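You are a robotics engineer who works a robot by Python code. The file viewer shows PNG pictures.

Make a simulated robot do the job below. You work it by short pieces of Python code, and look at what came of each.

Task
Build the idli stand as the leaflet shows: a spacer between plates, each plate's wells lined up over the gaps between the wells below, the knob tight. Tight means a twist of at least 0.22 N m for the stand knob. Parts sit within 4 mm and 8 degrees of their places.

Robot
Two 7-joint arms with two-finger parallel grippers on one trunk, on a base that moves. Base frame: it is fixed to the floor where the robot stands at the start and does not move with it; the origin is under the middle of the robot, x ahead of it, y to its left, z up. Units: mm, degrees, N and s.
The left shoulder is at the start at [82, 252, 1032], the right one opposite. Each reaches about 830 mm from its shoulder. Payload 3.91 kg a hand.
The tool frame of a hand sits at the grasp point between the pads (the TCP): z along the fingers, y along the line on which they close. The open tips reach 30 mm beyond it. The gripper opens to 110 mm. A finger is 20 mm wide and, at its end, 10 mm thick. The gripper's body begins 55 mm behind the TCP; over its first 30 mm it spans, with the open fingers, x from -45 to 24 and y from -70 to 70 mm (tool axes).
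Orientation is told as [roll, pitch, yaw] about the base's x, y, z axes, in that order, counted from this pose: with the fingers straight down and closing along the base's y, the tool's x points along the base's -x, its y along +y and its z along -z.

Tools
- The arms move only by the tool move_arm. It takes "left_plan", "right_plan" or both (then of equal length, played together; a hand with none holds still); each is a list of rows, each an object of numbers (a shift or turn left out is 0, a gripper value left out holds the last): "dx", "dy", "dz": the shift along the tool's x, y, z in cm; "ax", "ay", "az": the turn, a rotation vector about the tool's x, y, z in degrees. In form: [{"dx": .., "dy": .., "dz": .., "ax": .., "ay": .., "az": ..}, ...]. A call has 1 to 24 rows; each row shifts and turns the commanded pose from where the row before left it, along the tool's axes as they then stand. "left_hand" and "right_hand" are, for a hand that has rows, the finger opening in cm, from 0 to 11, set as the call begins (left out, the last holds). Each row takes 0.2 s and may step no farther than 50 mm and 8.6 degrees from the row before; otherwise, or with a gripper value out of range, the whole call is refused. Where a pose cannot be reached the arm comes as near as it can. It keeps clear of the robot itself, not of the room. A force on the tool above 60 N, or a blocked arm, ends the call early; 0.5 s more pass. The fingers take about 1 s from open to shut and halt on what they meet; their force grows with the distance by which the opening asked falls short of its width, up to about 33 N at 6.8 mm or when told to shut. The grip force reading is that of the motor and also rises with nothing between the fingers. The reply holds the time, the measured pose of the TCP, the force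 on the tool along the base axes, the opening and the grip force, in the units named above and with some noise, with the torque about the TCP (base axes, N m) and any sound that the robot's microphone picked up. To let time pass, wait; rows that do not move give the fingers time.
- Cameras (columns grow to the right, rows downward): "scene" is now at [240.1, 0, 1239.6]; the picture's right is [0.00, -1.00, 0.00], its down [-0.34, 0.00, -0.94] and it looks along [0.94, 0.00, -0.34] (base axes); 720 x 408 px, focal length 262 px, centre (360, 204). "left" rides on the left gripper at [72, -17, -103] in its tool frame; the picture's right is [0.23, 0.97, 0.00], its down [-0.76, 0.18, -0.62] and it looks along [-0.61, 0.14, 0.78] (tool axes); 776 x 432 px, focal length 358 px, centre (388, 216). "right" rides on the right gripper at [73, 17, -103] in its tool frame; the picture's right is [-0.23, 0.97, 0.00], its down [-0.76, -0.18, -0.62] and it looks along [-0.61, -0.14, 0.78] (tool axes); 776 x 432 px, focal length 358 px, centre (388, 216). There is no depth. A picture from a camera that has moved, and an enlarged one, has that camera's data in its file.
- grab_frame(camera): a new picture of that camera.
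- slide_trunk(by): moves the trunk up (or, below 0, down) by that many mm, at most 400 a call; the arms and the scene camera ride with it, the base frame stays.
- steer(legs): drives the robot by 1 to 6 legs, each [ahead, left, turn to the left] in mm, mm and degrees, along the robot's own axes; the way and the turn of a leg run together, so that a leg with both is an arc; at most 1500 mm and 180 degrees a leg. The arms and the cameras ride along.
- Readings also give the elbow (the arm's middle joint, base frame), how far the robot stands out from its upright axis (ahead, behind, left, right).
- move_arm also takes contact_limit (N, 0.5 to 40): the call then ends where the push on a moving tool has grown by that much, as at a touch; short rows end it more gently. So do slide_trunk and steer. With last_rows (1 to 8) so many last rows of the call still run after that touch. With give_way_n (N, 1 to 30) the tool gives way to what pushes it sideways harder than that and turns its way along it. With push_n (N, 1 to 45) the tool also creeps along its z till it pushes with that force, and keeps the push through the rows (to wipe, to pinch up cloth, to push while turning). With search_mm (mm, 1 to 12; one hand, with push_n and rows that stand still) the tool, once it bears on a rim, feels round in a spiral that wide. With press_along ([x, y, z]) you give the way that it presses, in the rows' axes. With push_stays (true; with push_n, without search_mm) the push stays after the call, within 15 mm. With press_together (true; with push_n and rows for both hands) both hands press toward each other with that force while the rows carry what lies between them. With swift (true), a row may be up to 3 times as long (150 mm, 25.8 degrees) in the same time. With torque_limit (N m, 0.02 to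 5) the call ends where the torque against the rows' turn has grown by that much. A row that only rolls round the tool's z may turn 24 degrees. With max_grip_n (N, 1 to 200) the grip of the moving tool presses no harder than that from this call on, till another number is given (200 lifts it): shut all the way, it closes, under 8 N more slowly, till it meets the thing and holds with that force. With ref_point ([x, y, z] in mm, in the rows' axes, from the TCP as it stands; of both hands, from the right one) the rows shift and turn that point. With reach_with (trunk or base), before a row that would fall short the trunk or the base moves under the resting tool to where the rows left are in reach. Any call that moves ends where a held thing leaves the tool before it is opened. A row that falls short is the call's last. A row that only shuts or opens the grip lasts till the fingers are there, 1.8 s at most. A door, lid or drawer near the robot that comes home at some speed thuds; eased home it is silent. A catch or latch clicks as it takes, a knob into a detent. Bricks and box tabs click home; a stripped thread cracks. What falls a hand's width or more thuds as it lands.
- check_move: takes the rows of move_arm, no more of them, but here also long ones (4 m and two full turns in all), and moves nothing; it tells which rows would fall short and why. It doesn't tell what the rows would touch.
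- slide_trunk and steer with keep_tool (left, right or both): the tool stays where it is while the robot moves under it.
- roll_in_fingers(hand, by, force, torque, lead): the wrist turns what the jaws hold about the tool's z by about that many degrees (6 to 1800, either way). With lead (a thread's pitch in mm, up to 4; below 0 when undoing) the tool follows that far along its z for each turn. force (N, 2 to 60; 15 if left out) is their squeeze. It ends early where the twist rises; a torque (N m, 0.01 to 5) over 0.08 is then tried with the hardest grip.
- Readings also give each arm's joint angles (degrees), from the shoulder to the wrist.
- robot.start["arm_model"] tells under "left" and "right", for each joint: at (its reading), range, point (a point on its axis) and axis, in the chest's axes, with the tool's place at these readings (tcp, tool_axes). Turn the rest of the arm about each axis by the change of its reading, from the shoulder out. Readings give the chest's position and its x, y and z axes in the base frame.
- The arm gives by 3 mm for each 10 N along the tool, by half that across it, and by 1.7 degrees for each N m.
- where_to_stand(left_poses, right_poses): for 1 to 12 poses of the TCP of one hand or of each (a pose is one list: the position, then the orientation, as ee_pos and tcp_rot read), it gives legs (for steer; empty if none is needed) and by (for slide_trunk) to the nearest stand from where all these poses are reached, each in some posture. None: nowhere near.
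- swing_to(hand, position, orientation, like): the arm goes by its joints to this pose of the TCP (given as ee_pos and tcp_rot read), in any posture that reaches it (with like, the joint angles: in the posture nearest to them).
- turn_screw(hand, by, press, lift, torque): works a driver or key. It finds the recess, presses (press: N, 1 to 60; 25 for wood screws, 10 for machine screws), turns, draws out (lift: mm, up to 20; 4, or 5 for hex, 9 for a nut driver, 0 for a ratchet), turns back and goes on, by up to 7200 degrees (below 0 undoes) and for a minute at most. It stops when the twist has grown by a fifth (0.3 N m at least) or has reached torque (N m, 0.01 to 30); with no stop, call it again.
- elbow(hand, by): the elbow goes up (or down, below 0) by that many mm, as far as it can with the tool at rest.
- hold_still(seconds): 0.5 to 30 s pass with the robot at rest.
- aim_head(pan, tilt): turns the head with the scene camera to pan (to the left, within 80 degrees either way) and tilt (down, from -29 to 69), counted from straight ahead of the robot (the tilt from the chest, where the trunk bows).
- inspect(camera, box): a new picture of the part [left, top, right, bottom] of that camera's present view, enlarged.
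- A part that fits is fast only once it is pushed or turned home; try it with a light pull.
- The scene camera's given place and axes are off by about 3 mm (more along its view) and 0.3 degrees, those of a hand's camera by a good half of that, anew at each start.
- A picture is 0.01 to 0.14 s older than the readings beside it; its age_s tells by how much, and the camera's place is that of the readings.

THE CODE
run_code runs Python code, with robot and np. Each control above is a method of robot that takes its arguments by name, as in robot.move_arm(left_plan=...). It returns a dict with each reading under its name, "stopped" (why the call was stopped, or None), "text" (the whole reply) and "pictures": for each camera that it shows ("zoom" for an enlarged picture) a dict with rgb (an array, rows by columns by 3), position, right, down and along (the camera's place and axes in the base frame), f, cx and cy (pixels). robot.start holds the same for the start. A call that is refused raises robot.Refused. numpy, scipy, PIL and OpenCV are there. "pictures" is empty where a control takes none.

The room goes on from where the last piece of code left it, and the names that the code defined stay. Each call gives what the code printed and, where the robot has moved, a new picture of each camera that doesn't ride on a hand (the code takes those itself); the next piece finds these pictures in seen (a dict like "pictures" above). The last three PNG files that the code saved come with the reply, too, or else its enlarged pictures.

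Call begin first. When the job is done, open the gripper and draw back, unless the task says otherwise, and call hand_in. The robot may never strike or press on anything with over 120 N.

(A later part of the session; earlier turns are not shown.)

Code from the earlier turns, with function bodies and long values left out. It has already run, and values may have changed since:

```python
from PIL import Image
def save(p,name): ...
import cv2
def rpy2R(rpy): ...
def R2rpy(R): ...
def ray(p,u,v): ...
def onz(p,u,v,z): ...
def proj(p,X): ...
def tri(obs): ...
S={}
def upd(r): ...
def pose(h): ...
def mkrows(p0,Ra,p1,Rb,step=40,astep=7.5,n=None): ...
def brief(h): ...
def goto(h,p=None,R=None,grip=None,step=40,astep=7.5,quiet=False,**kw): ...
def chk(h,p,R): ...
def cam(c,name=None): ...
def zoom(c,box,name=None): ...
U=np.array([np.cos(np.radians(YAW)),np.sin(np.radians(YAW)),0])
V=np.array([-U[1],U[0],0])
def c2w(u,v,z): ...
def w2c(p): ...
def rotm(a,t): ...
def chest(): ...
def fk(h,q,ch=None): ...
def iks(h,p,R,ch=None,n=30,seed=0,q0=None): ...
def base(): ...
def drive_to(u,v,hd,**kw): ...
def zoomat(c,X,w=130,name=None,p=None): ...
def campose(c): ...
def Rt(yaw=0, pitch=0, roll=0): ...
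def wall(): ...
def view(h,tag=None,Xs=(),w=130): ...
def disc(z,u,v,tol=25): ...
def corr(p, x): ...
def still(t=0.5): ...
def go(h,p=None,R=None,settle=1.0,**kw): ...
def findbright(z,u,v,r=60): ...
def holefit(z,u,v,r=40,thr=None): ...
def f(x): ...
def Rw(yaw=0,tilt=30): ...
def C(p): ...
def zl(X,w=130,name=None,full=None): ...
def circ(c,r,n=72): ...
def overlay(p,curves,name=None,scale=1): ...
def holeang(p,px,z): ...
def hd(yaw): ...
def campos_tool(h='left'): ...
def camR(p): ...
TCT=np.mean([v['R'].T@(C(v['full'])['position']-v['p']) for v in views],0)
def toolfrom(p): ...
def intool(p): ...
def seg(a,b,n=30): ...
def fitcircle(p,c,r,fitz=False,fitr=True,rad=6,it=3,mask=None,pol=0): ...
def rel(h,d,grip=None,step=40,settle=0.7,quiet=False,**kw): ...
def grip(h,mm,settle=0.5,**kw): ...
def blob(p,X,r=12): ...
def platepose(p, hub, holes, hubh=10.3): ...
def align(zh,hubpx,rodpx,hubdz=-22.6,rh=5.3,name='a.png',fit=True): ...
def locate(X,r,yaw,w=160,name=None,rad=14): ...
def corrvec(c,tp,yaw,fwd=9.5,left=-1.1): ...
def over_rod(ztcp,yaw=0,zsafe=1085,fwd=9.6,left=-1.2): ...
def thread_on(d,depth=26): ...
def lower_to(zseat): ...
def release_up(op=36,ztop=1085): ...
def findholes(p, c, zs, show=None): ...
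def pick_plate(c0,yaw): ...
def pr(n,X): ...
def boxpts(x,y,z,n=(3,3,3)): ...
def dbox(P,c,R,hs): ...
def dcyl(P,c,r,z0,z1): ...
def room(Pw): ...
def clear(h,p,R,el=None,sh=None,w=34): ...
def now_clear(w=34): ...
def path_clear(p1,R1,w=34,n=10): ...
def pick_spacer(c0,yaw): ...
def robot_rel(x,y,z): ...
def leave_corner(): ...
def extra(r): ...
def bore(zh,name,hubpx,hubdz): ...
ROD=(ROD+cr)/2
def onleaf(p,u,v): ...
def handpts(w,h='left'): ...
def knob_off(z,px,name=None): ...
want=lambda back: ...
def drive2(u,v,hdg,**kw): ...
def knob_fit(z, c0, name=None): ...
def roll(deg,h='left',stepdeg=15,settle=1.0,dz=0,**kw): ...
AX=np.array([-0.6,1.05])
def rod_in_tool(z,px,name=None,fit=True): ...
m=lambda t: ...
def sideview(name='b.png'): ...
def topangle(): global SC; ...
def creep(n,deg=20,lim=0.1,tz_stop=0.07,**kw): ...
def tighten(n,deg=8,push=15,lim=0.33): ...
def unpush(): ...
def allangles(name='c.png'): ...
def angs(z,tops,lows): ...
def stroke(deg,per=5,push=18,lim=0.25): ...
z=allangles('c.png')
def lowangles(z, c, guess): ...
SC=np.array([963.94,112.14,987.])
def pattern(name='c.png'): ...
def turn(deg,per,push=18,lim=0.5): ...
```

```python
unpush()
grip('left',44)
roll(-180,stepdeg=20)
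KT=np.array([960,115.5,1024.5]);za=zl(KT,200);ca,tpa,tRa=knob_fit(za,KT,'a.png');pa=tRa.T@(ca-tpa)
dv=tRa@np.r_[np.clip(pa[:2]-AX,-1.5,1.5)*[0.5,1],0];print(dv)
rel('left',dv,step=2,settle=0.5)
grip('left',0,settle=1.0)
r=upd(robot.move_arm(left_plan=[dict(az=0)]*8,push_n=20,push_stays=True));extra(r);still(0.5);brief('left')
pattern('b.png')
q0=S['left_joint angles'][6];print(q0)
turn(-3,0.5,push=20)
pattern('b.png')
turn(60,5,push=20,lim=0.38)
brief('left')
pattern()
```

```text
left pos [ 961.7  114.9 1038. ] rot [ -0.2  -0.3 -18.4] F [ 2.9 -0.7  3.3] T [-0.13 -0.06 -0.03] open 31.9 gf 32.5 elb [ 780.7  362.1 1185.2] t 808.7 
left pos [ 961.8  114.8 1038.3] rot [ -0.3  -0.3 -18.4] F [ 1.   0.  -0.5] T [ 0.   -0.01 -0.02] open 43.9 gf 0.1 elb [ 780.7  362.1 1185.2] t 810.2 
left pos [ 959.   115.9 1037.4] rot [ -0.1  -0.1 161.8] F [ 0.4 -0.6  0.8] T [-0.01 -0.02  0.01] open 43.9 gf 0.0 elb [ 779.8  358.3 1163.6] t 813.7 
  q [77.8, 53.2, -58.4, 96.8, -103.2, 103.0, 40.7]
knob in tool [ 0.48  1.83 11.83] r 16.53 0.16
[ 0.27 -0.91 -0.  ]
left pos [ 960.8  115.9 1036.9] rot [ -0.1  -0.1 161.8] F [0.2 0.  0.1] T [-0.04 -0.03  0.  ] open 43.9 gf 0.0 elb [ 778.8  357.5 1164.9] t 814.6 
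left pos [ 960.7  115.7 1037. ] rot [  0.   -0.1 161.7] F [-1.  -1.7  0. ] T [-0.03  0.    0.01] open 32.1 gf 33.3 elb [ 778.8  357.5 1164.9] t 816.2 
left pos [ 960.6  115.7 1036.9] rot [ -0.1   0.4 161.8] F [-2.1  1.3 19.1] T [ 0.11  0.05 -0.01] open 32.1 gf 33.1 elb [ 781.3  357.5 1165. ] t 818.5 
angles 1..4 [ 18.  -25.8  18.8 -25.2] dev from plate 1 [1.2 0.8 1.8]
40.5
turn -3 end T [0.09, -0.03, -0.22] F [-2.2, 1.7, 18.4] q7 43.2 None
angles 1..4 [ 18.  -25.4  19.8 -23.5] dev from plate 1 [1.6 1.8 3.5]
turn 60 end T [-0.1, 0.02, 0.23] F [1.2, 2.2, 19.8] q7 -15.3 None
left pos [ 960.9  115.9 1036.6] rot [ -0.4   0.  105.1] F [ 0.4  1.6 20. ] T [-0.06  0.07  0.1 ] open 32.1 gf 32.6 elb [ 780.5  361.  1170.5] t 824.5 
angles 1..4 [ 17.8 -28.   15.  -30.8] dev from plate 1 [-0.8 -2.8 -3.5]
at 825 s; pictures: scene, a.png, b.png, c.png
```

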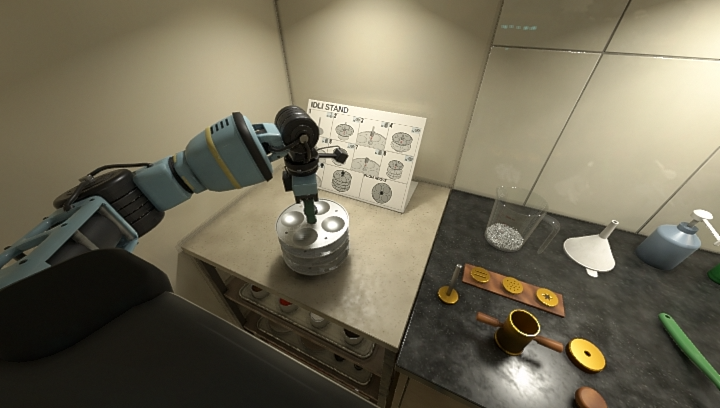

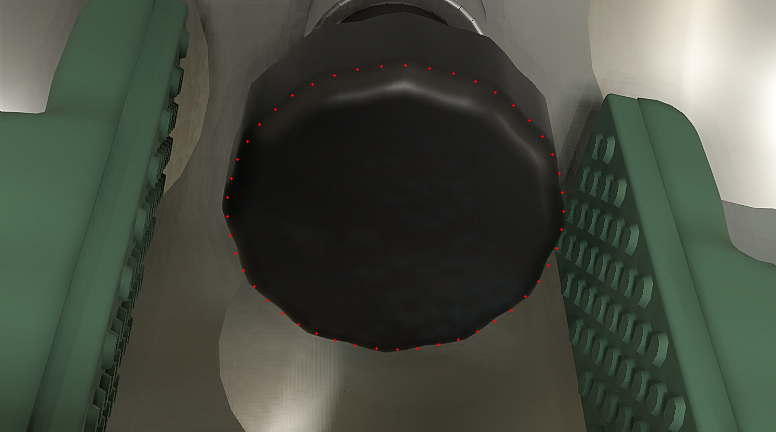

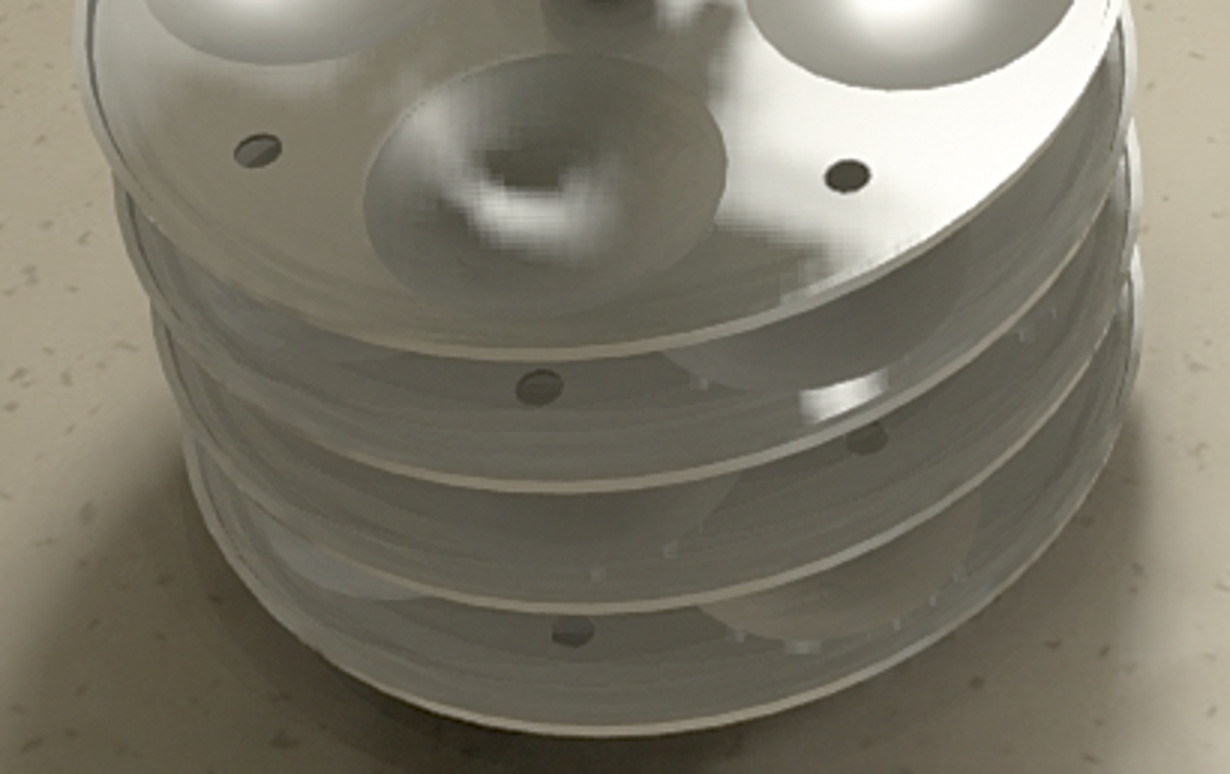

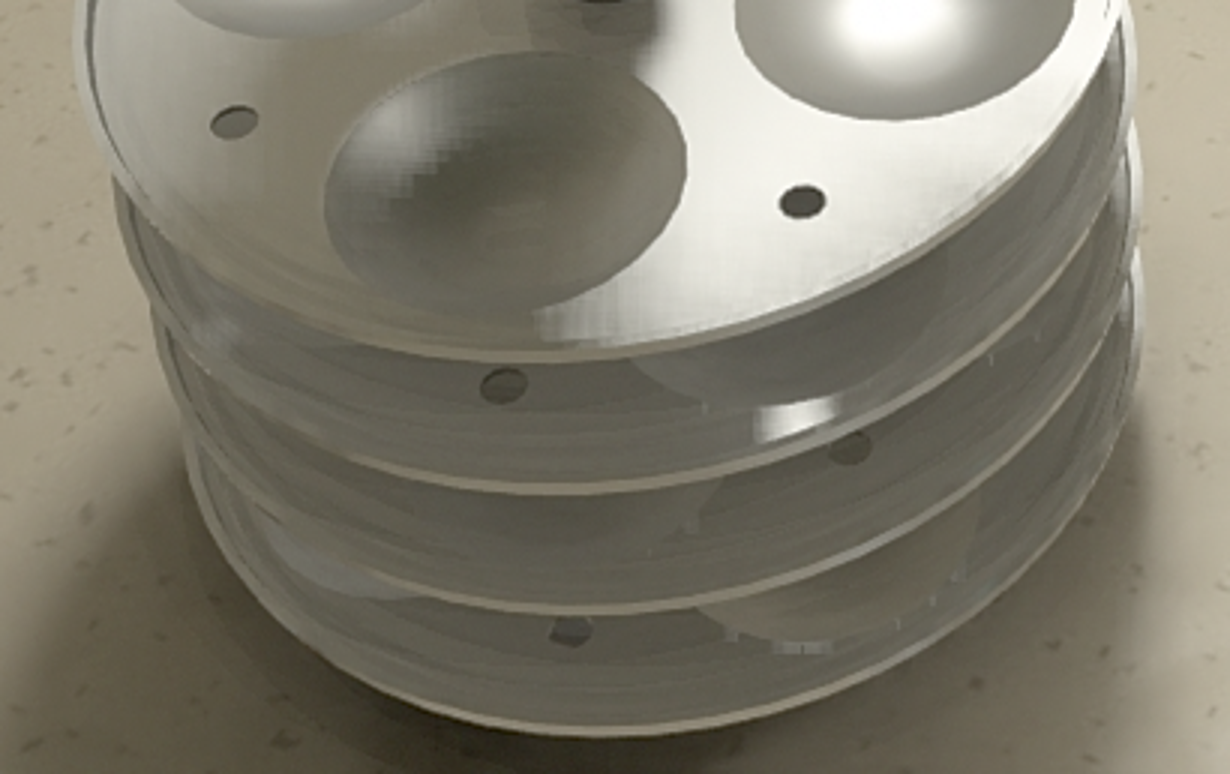

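```python
def tz(n=6):
    T=[]
    for j in range(n): still(0.5);T.append(S['left_wrist_torque'][2])
    print('  Tz',T,'mean last',round(np.mean(T[n//2:]),3),'F',S['left_ft_force'],'z',S['left_ee_pos'][2])
tz(8)
turn(30,6,push=20,lim=0.42);tz(8);pattern();sideview('b.png')
```

```text
Tz [0.13, 0.07, 0.08, 0.07, 0.04, 0.05, 0.06, 0.05] mean last 0.05 F [0.7, 1.1, 18.8] z 1036.6
turn 30 end T [0.12, 0.06, 0.33] F [0.7, 0.6, 19.9] q7 -45.2 None
  Tz [0.07, 0.1, 0.09, 0.08, 0.04, 0.09, 0.06, 0.07] mean last 0.065 F [1.4, 1.1, 21.0] z 1036.4
angles 1..4 [ 17.6 -30.2  11.2 -36.2] dev from plate 1 [-2.8 -6.4 -8.8]
at 835 s; pictures: scene, c.png, b.png
```

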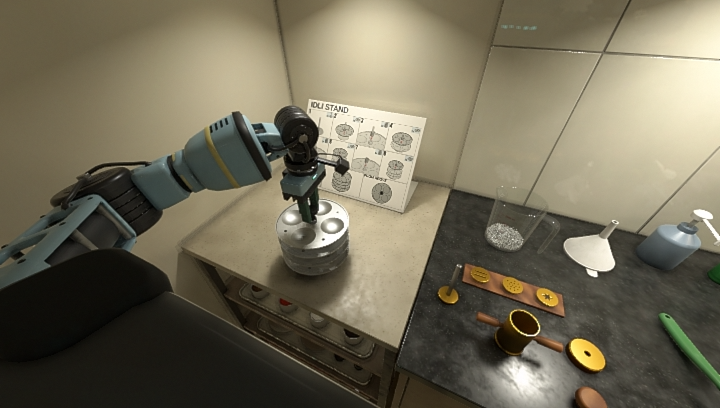

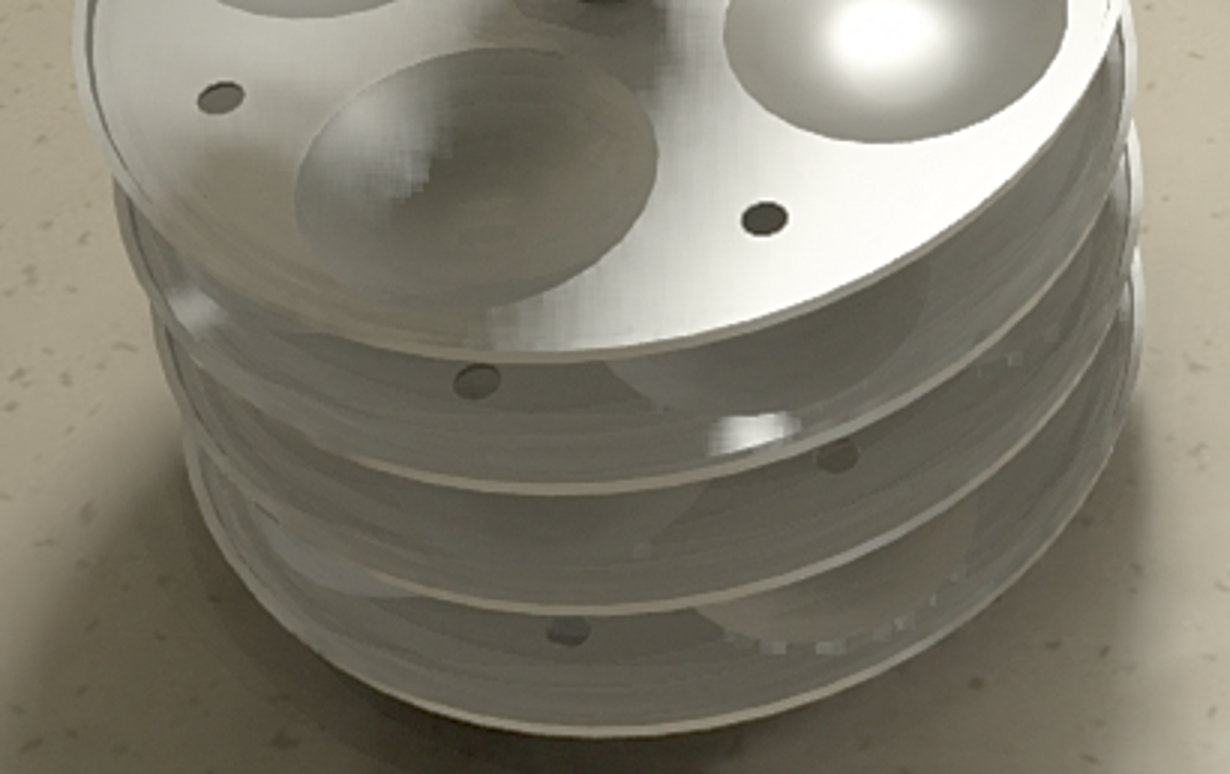

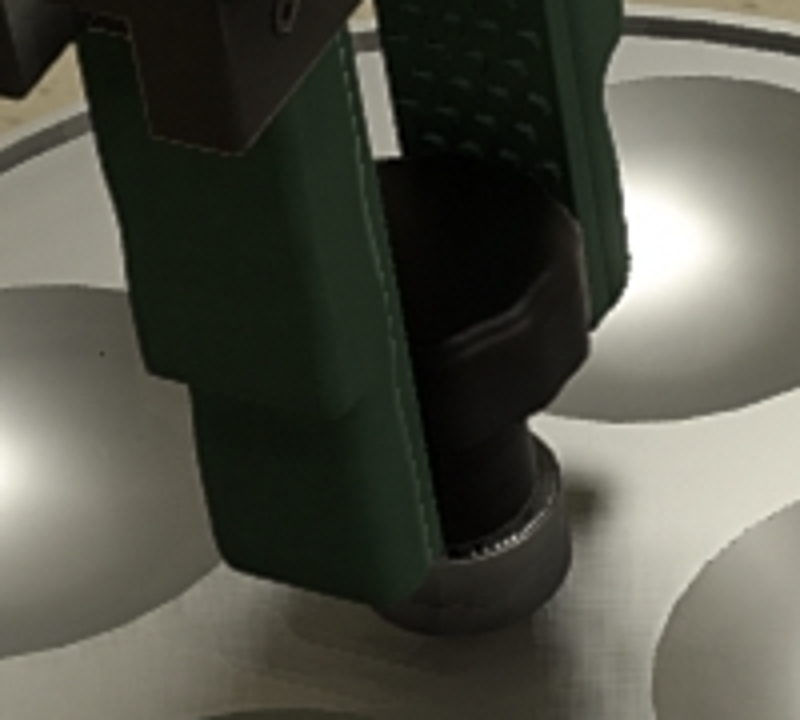

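```python
print('q7 after rest',S['left_joint angles'][6])
TH=1564
turn(-15,0.65,push=20);TH-=15;tz(6);pattern()
turn(45,12,push=22,lim=0.62);TH+=45;tz(6);print('q7',S['left_joint angles'][6],'TH',TH);pattern()
```

```text
q7 after rest -45.8
turn -15 end T [0.11, 0.06, -0.25] F [1.2, 1.0, 20.8] q7 -31.7 None
  Tz [-0.04, -0.05, -0.01, -0.05, -0.04, -0.04] mean last -0.043 F [0.1, 2.0, 21.2] z 1036.4
angles 1..4 [ 18.2 -26.2  18.4 -25.8] dev from plate 1 [0.6 0.2 1.1]
  >> stopped in row 3 (left hand): the torque grew by the amount asked; the commanded pose is now the measured one
turn 45 end T [-0.04, 0.06, -0.06] F [-0.4, -2.5, 0.1] q7 -53.4 stopped in row 3 (left hand): the torque grew by the amount asked; the commanded pose is now the measured one
  Tz [0.0, -0.03, 0.03, -0.02, -0.04, -0.01] mean last -0.023 F [-2.8, -1.6, 1.9] z 1035.2
q7 -53.4 TH 1594
angles 1..4 [ 19.4 -24.8  19.8 -25. ] dev from plate 1 [0.8 0.4 0.6]
at 851 s; pictures: scene, c.png
```

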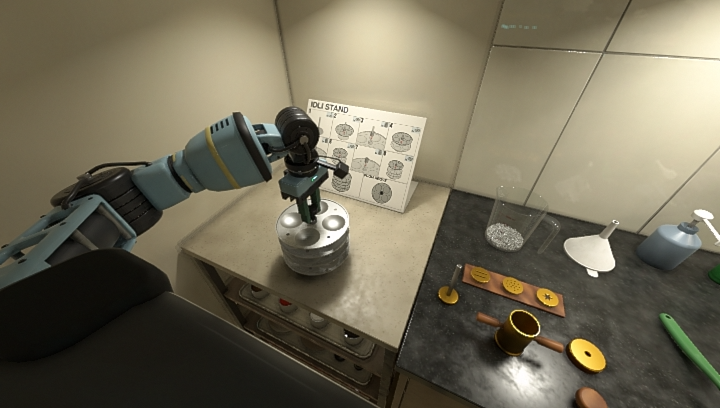

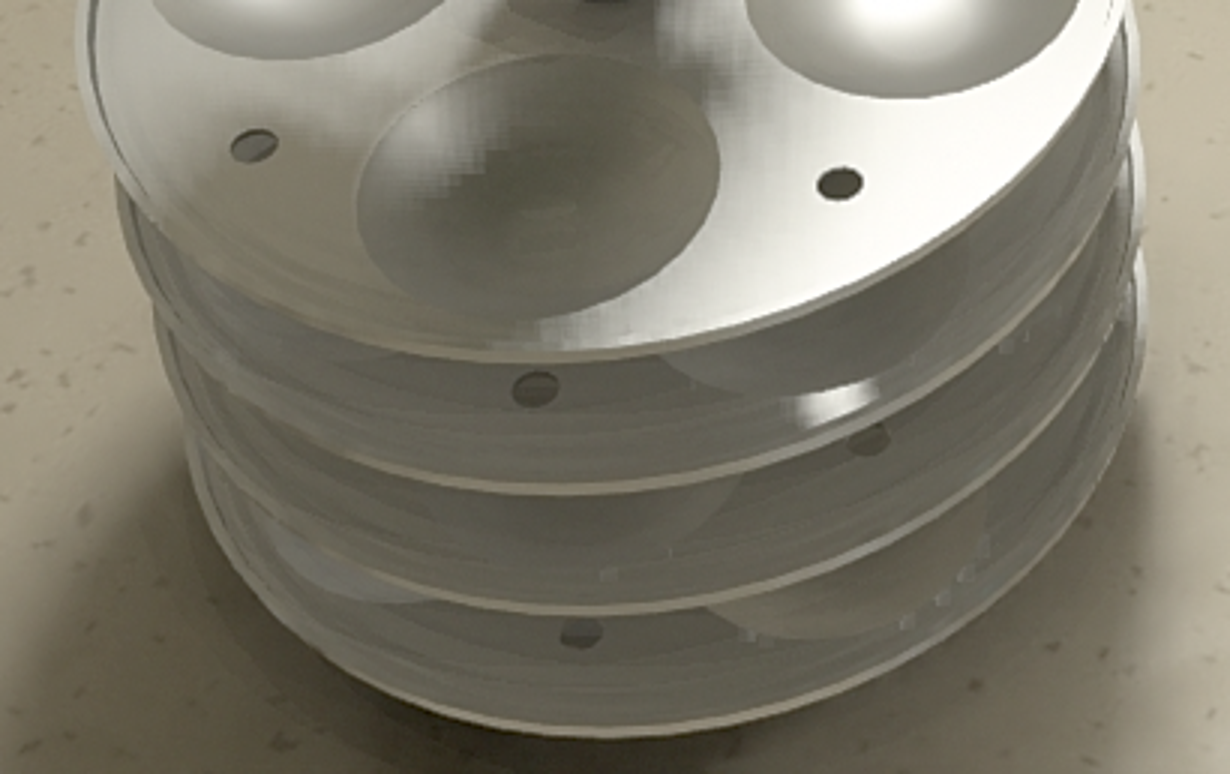

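```python
r=upd(robot.move_arm(left_plan=[dict(az=0)]*8,push_n=22,push_stays=True));extra(r);still(0.5);brief('left')
print(S['left_joint angles'][6]);pattern('b.png')
turn(4,0.8,push=22,lim=0.45);tz(6);print('q7',S['left_joint angles'][6]);pattern()
```

```text
left pos [ 960.7  114.8 1035.2] rot [-0.6 -0.3 67.2] F [-3.6 -0.1 20.7] T [ 0.02  0.17 -0.02] open 32.1 gf 33.0 elb [ 779.   360.4 1175.7] t 853.5 
-53.7
angles 1..4 [ 19.6 -24.6  19.8 -24.8] dev from plate 1 [0.8 0.2 0.7]
  >> stopped in row 5 (left hand): the torque grew by the amount asked; the commanded pose is now the measured one
turn 4 end T [-0.05, 0.08, 0.01] F [-3.6, -0.4, -1.0] q7 -56.1 stopped in row 5 (left hand): the torque grew by the amount asked; the commanded pose is now the measured one
  Tz [-0.01, -0.01, -0.02, -0.02, -0.01, 0.0] mean last -0.01 F [-4.5, -0.4, 3.0] z 1035.9
q7 -56.1
angles 1..4 [ 19.2 -25.   18.4 -26.2] dev from plate 1 [ 0.8 -0.8 -0.4]
at 859 s; pictures: scene, b.png, c.png
```

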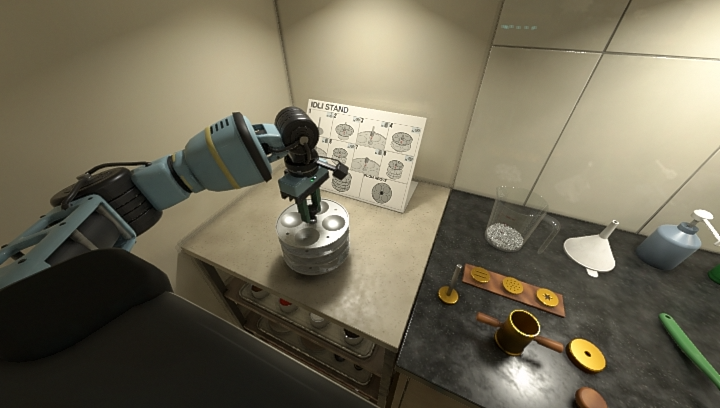

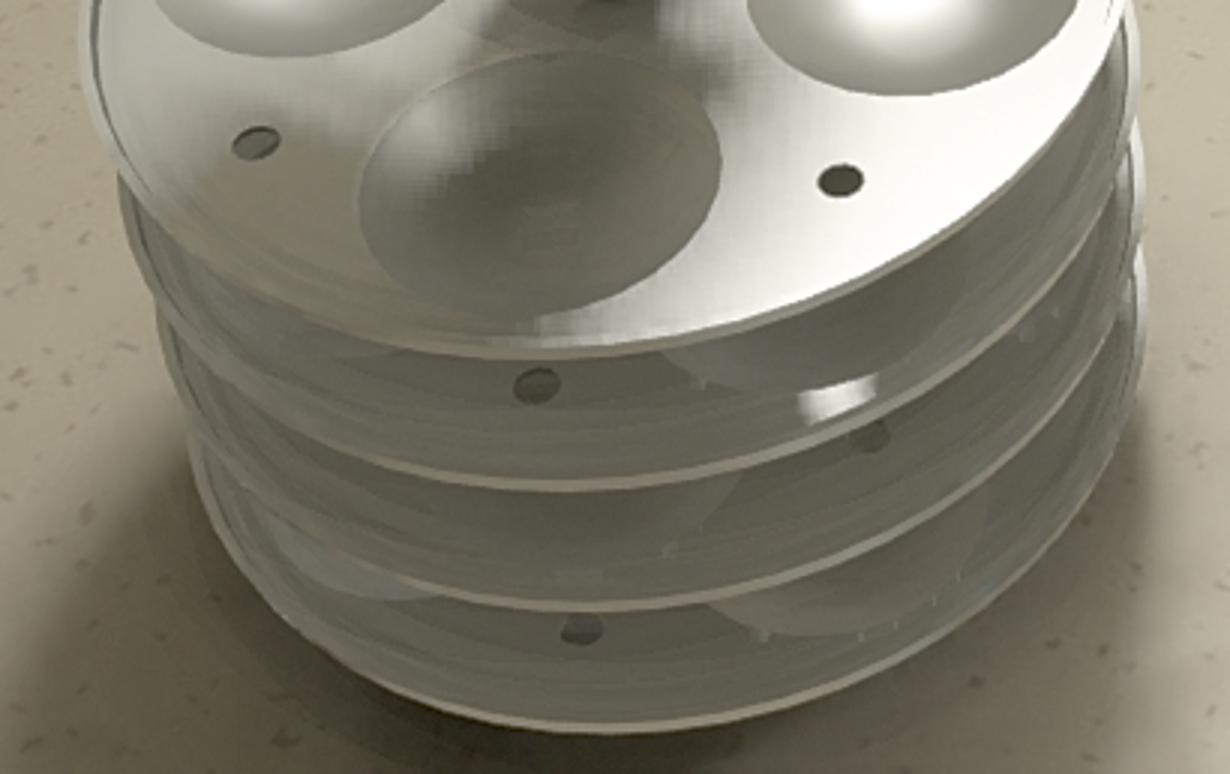

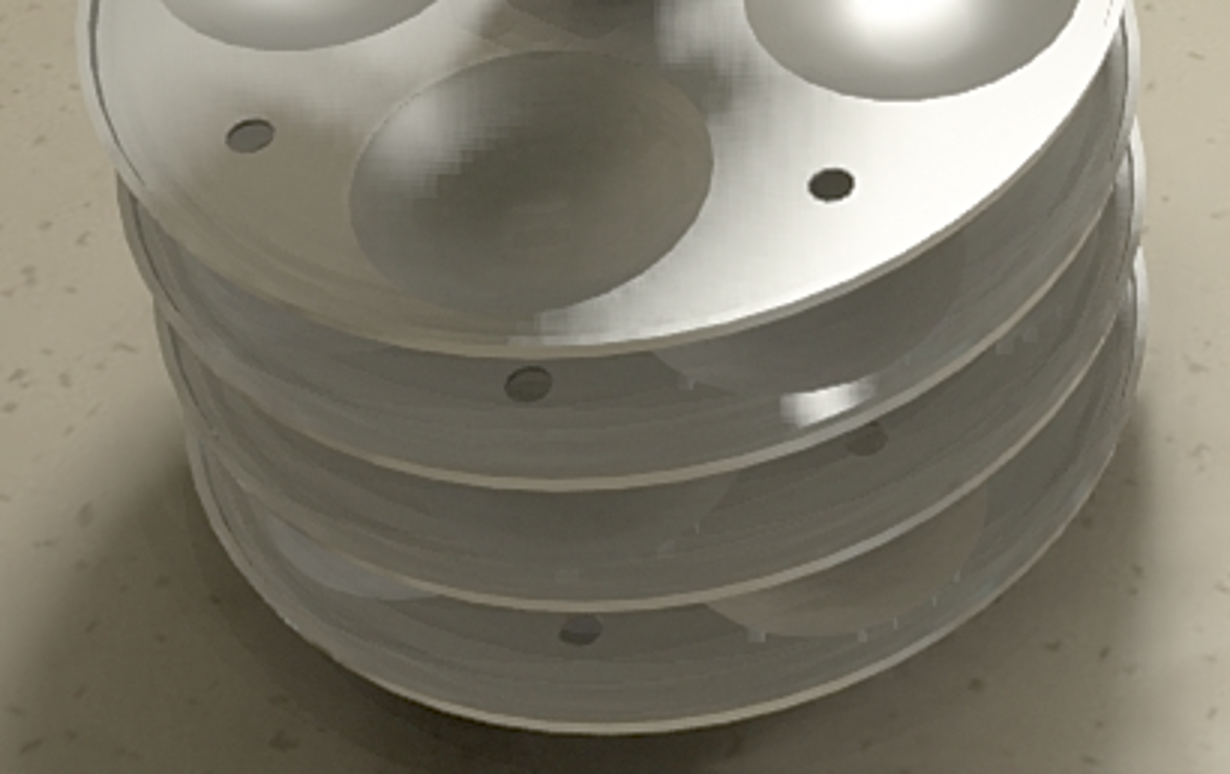

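```python
rel('left',[-0.6,0,0],step=2,settle=0.5)
r=upd(robot.move_arm(left_plan=[dict(az=0)]*8,push_n=22,push_stays=True));extra(r);still(0.5);brief('left')
print(S['left_joint angles'][6])
turn(1.0,0.25,push=22,lim=0.8);tz(8);print('q7',S['left_joint angles'][6]);pattern()
```

```text
left pos [ 961.4  114.9 1034.4] rot [-0.9 -0.4 64.5] F [-3.8 -1.1  1.6] T [-0.04  0.   -0.03] open 32.1 gf 33.5 elb [ 781.   362.6 1173.7] t 860.0 
left pos [ 961.3  114.9 1034.3] rot [-1.1 -0.2 64.5] F [-4.1  0.5 20.4] T [ 0.06  0.18 -0.03] open 32.1 gf 33.3 elb [ 781.   362.6 1173.7] t 862.3 
-56.2
turn 1.0 end T [0.02, 0.0, 0.19] F [-5.4, 0.9, 20.7] q7 -56.4 None
  Tz [0.16, 0.14, 0.13, 0.12, 0.14, 0.15, 0.18, 0.12] mean last 0.148 F [-3.8, 1.8, 20.2] z 1034.2
q7 -56.6
angles 1..4 [ 19.2 -25.2  18.2 -26.5] dev from plate 1 [ 0.6 -1.  -0.7]
at 868 s; pictures: scene, c.png
```

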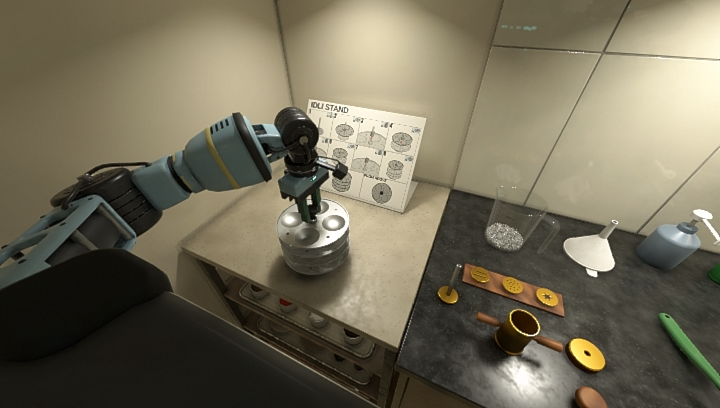

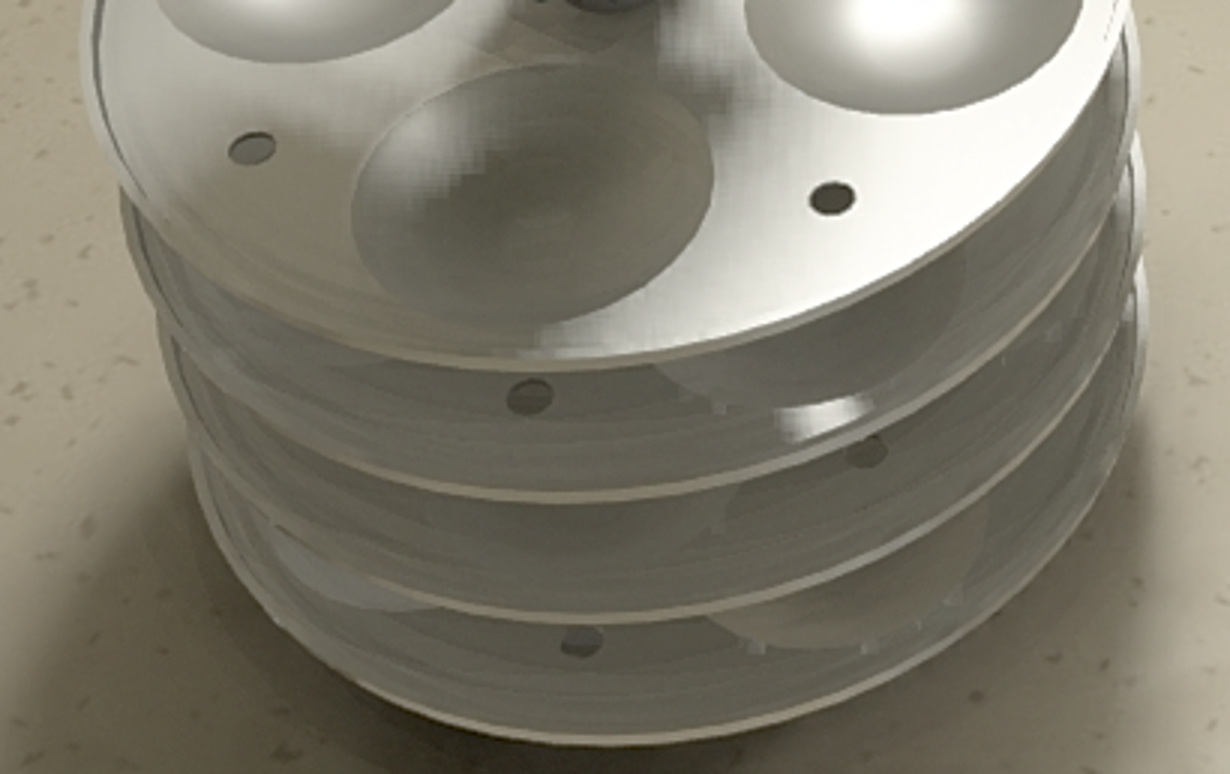

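```python
unpush()
grip('left',44)
p0,R_=pose('left')
go('left',p0+[0,0,3.5],Rw(64.5+20.7-180+60,0),step=3,astep=7)
KT=np.array([960.5,114.8,1023.8]);za=zl(KT,200);ca,tpa,tRa=knob_fit(za,KT,'a.png');pa=tRa.T@(ca-tpa)
roll(-60,stepdeg=15)
zb=zl(KT,200);cb,tpb,tRb=knob_fit(zb,ca,'b.png');pb=tRb.T@(cb-tpb)
print(tRa@np.r_[pa[:2]-AX,0],tRb@np.r_[pb[:2]-AX,0]);pattern()
```

```text
left pos [ 961.6  115.1 1034.3] rot [-0.8  0.  64. ] F [-3.   1.3  3.4] T [-0.09 -0.12  0.03] open 32.1 gf 33.1 elb [ 781.7  364.1 1174.6] t 870.3 
left pos [ 963.1  114.9 1034.7] rot [-0.9  0.  64. ] F [ 0.1 -0.4  0.2] T [-0.04  0.    0.03] open 44.0 gf 0.1 elb [ 781.7  364.1 1174.6] t 871.9 
left pos [ 961.9  115.4 1035.8] rot [ -0.3  -0.1 124.4] F [ 1.1 -0.6  0.2] T [-0.02 -0.01  0.  ] open 44.0 gf 0.1 elb [ 778.4  355.  1167.9] t 875.1 
knob in tool [-2.67  2.64 12.41] r 15.84 0.11
left pos [ 961.6  115.2 1035.9] rot [  -0.3   -0.1 -175.9] F [0.  0.3 0.5] T [0.   0.   0.03] open 44.0 gf 0.1 elb [ 782.4  354.1 1157.2] t 877.2 
  q [75.7, 51.7, -55.1, 96.0, -105.1, 104.9, 62.2]
knob in tool [-2.63 -1.93 11.08] r 15.59 0.15
[-2.49  0.81 -0.  ] [-2.23  2.83  0.02]
angles 1..4 [ 18.8 -25.8  18.  -26.8] dev from plate 1 [ 0.4 -0.8 -0.5]
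at 877 s; pictures: scene, a.png, b.png, c.png
```

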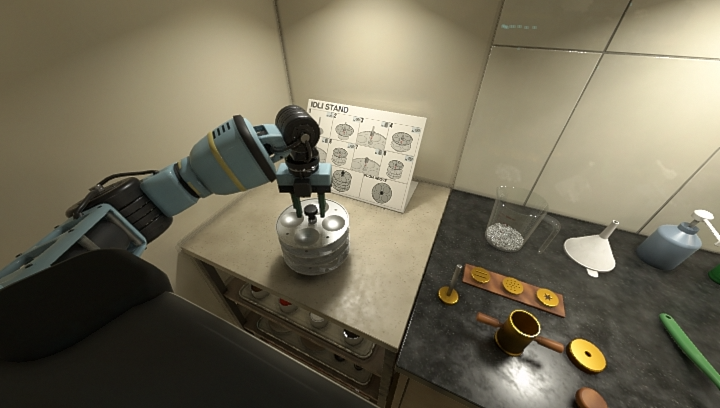

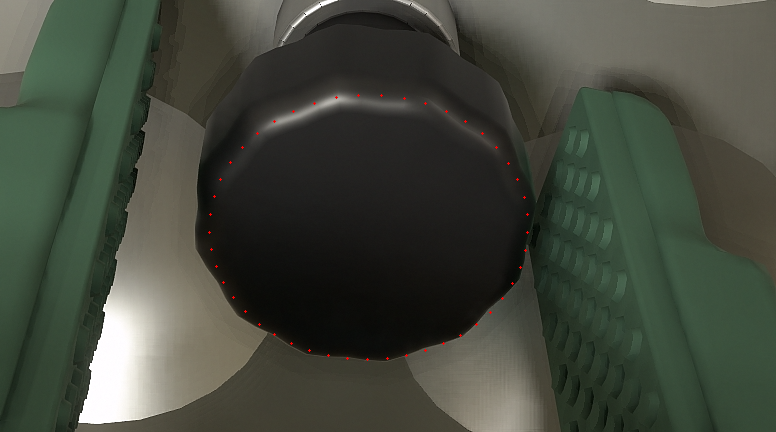

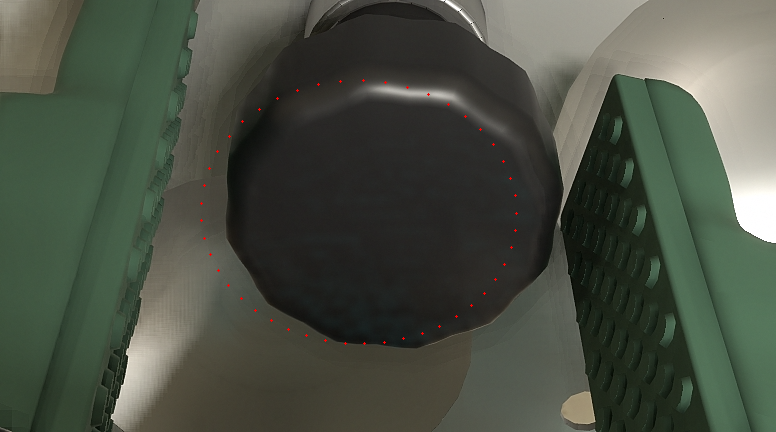

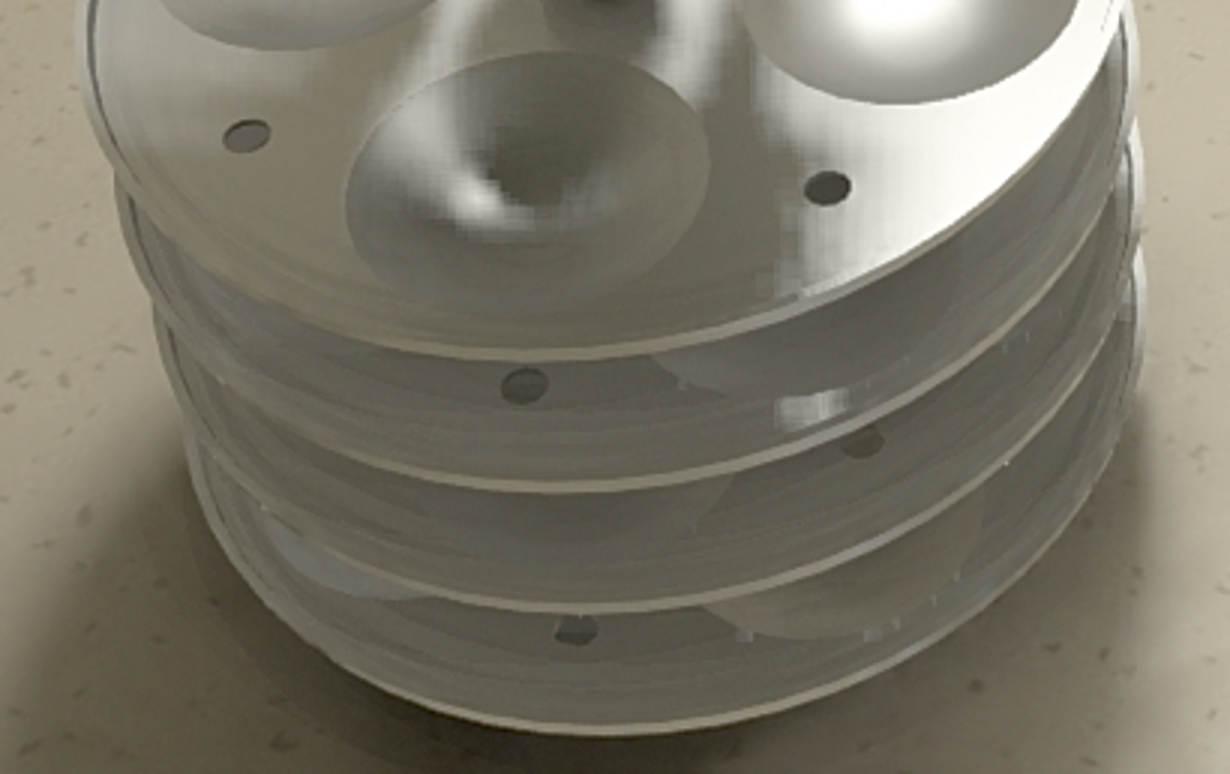

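```python
def intool_px(z,px,zt):
    q=intool(z);d=ray(q,*px);return TCT+d*(zt-TCT[2])/d[2]
pa=intool_px(za,(363,218),12.0);pb=intool_px(zb,(394,207),12.0);print(pa,pb)
wa=tRa@np.r_[pa[:2]-AX,0];wb=tRb@np.r_[pb[:2]-AX,0];print(wa,wb)
dv=(wa+wb)/2;dv[2]=2
rel('left',dv,step=2,settle=0.5)
grip('left',0,settle=1.0)
r=upd(robot.move_arm(left_plan=[dict(az=0)]*8,push_n=22,push_stays=True));extra(r);still(0.5);brief('left');print(S['left_joint angles'][6])
turn(3,3,push=22,lim=0.9);tz(6);print('q7',S['left_joint angles'][6]);pattern()
```

```text
[-0.37  1.48 12.  ] [-0.74  1.18 12.  ]
[-0.23 -0.44 -0.  ] [-0.13 -0.14 -0.  ]
left pos [ 961.4  114.  1039.6] rot [  -0.2   -0.1 -175.9] F [-0.4 -0.3 -0.6] T [-0.02  0.01 -0.01] open 44.0 gf 0.2 elb [ 780.9  352.4 1156.8] t 878.3 
left pos [ 961.5  113.5 1039.5] rot [  -0.2   -0.1 -176. ] F [ 0.4 -1.2  0.2] T [ 0.03  0.   -0.03] open 32.0 gf 32.6 elb [ 780.9  352.4 1156.8] t 879.9 
left pos [ 961.3  113.5 1039.5] rot [  -0.3    0.3 -175.8] F [-1.  -1.7 21.9] T [ 0.15  0.08 -0.05] open 32.0 gf 33.7 elb [ 779.2  351.6 1156.8] t 882.3 
62.1
turn 3 end T [-0.02, 0.02, 0.57] F [-1.1, -0.4, 20.7] q7 60.7 None
  Tz [0.49, 0.52, 0.48, 0.45, 0.47, 0.48] mean last 0.467 F [-1.8, -0.9, 21.6] z 1039.2
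q7 60.4
angles 1..4 [ 18.8 -25.8  17.6 -27. ] dev from plate 1 [ 0.4 -1.2 -0.8]
at 886 s; pictures: scene, c.png
```

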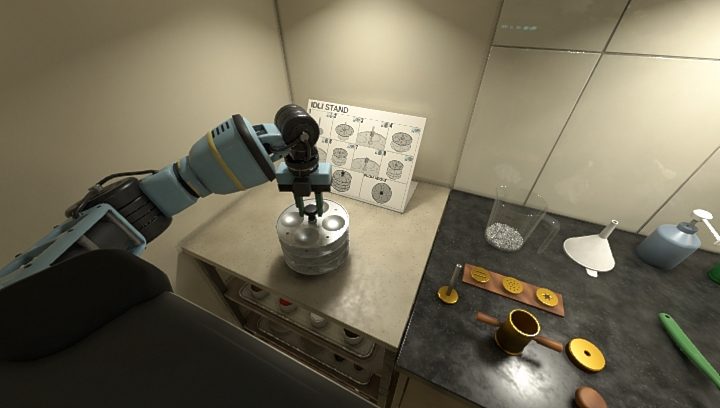

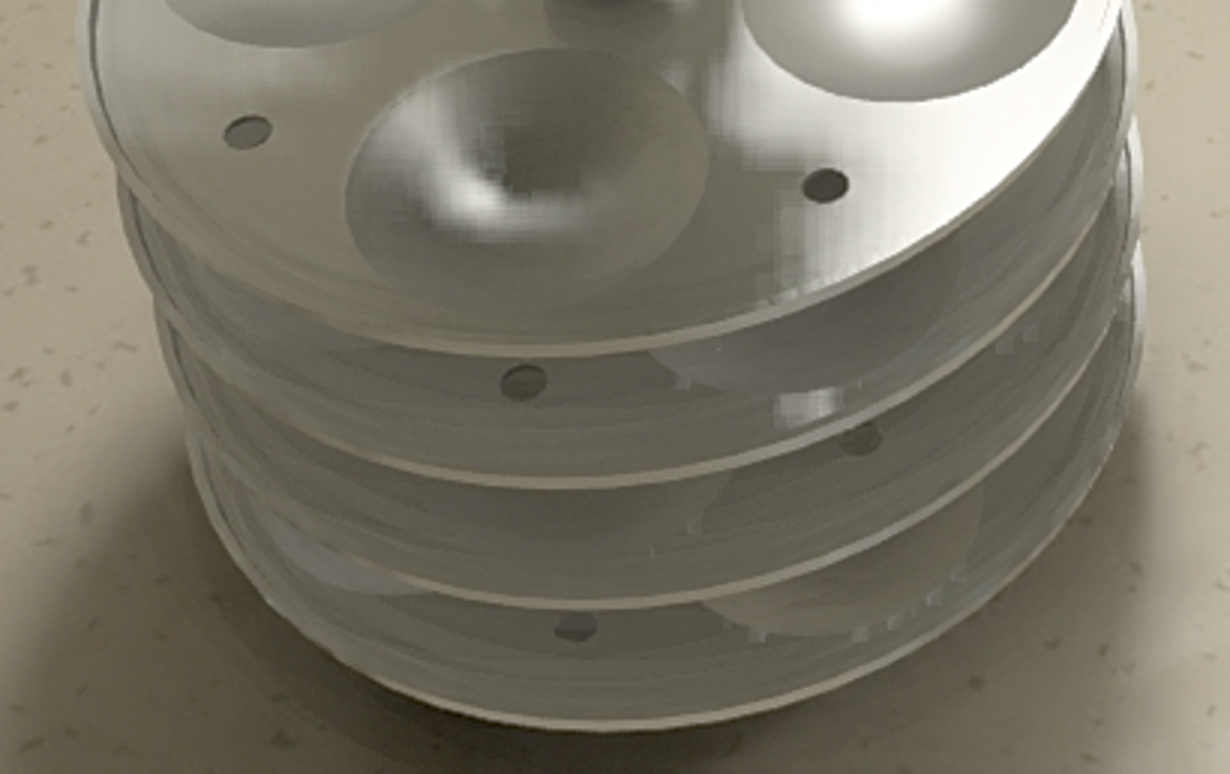

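```python
turn(-2.0,0.5,push=22,lim=0.9);tz(2)
unpush()
grip('left',60)
rel('left',[0,0,70],step=10,settle=0.5,contact_limit=5)
go('left',np.r_[ROD[:2]-10*U[:2],1140],Rw(10,30),step=15,grip=110)
full=C(cam('left','a.png'));print(findholes(full,np.array([961,114.5,987]),986));pattern('b.png')
```

```text
turn -2.0 end T [-0.03, 0.03, -0.12] F [-2.4, 0.6, 21.3] q7 60.7 None
  Tz [-0.08, -0.04] mean last -0.04 F [-1.6, -0.5, 21.2] z 1039.2
left pos [ 961.8  113.7 1039.3] rot [   0.1   -0.1 -177. ] F [ 0.4 -2.3  3.7] T [-0.23 -0.06 -0.03] open 32.1 gf 33.2 elb [ 782.1  353.2 1157.7] t 891.2 
left pos [ 961.8  113.7 1039.6] rot [   0.2   -0.1 -177. ] F [ 0.2 -0.7  0.1] T [ 0.02 -0.03  0.  ] open 60.0 gf 0.1 elb [ 782.1  353.2 1157.7] t 892.7 
left pos [ 962.9  115.8 1106.9] rot [  -0.2    0.  -176.6] F [ 0.4 -1.3 -0.4] T [0.01 0.   0.01] open 60.0 gf 0.1 elb [ 789.2  357.3 1211.5] t 896.4 
left pos [ 950.2  115.2 1139.7] rot [  0.   30.1 169.2] F [-0.7  1.2  0.3] T [-0.02  0.   -0.01] open 110.0 gf 0.1 elb [ 751.3  410.1 1221.1] t 898.9 
-26.75
angles 1..4 [ 18.6 -25.6  17.6 -26.8] dev from plate 1 [ 0.8 -1.  -0.3]
at 899 s; pictures: scene, a.png, b.png
```

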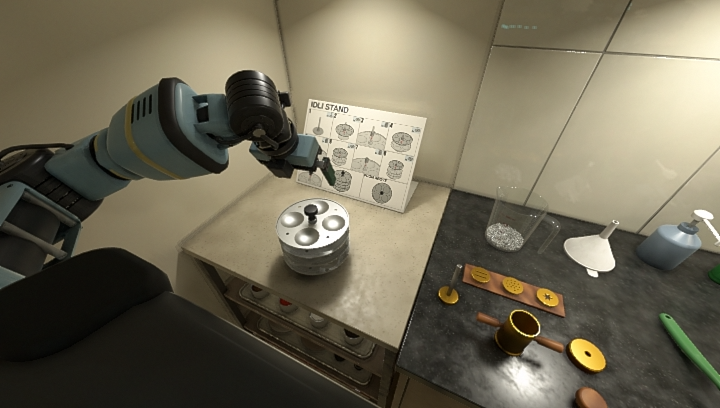

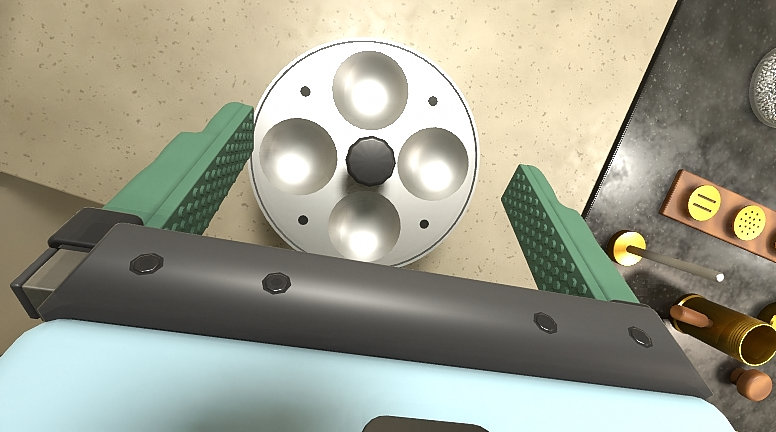

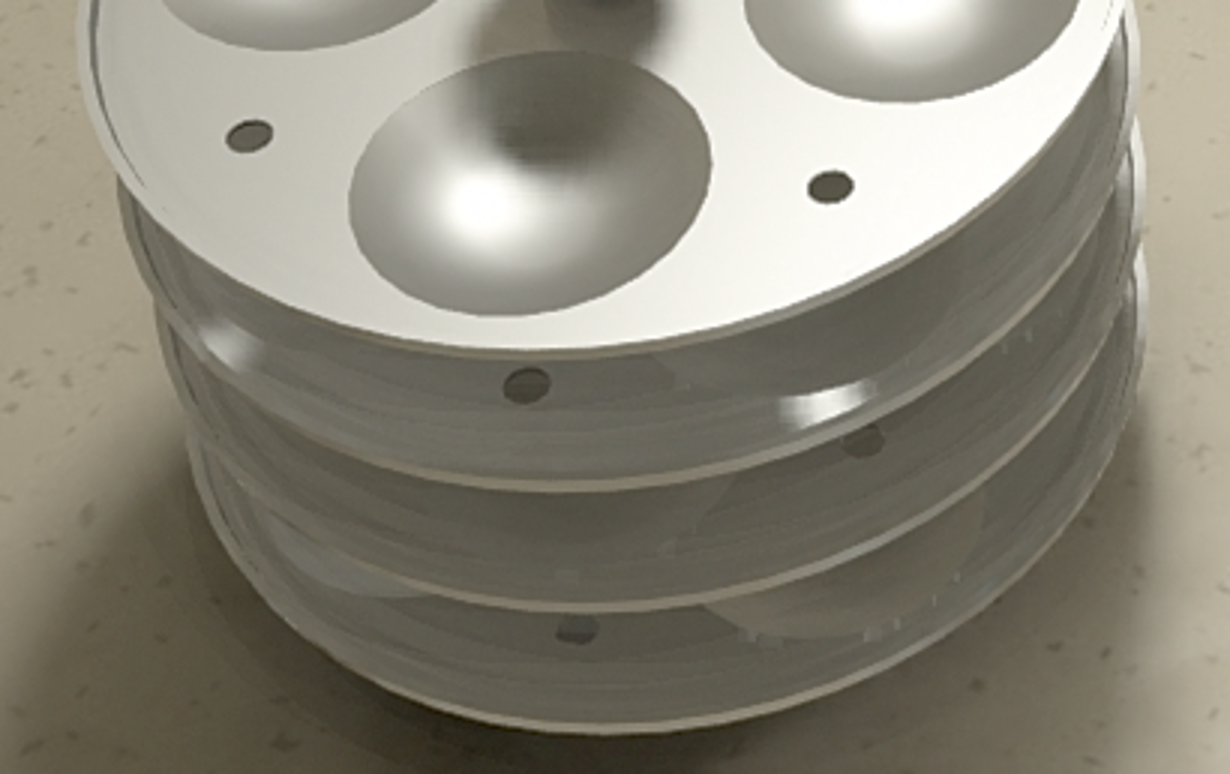

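```python
K=np.array([961.4,113.8])
go('left',np.r_[K,1100],Rw(25,0),step=15,grip=48,settle=0.5)
go('left',np.r_[K,1060],Rw(25,0),step=8,contact_limit=4)
rel('left',[0,0,1039.5-pose('left')[0][2]],step=3,contact_limit=3,settle=1.0)
zb=C(zoom('left',[288,115,488,226],'a.png'));print(toolfrom(zb)[0])
q=intool(zb);tpb=toolfrom(zb)[0]
overlay(q,[circ([AX[0],AX[1],tpb[2]-1024],16.3,48)],'a.png')
```

```text
left pos [ 960.7  114.2 1098.9] rot [   0.    -0.3 -175.8] F [ 0.9 -0.7 -0.3] T [ 0.03 -0.01 -0.01] open 48.4 gf 0.1 elb [ 785.9  359.9 1212. ] t 900.9 
left pos [ 961.3  113.4 1061.1] rot [   0.     0.2 -175.9] F [-0.2  0.3  0.9] T [-0.01 -0.02 -0.01] open 48.4 gf 0.0 elb [ 786.4  362.9 1195.9] t 903.8 
left pos [ 962.   114.1 1039.1] rot [   0.     0.2 -175.9] F [-1.   0.1 -1.1] T [-0.05  0.01  0.01] open 48.4 gf 0.1 elb [ 781.7  362.6 1188.6] t 906.8 
[ 961.98  114.49 1038.61]
at 907 s; pictures: scene, a.png
```

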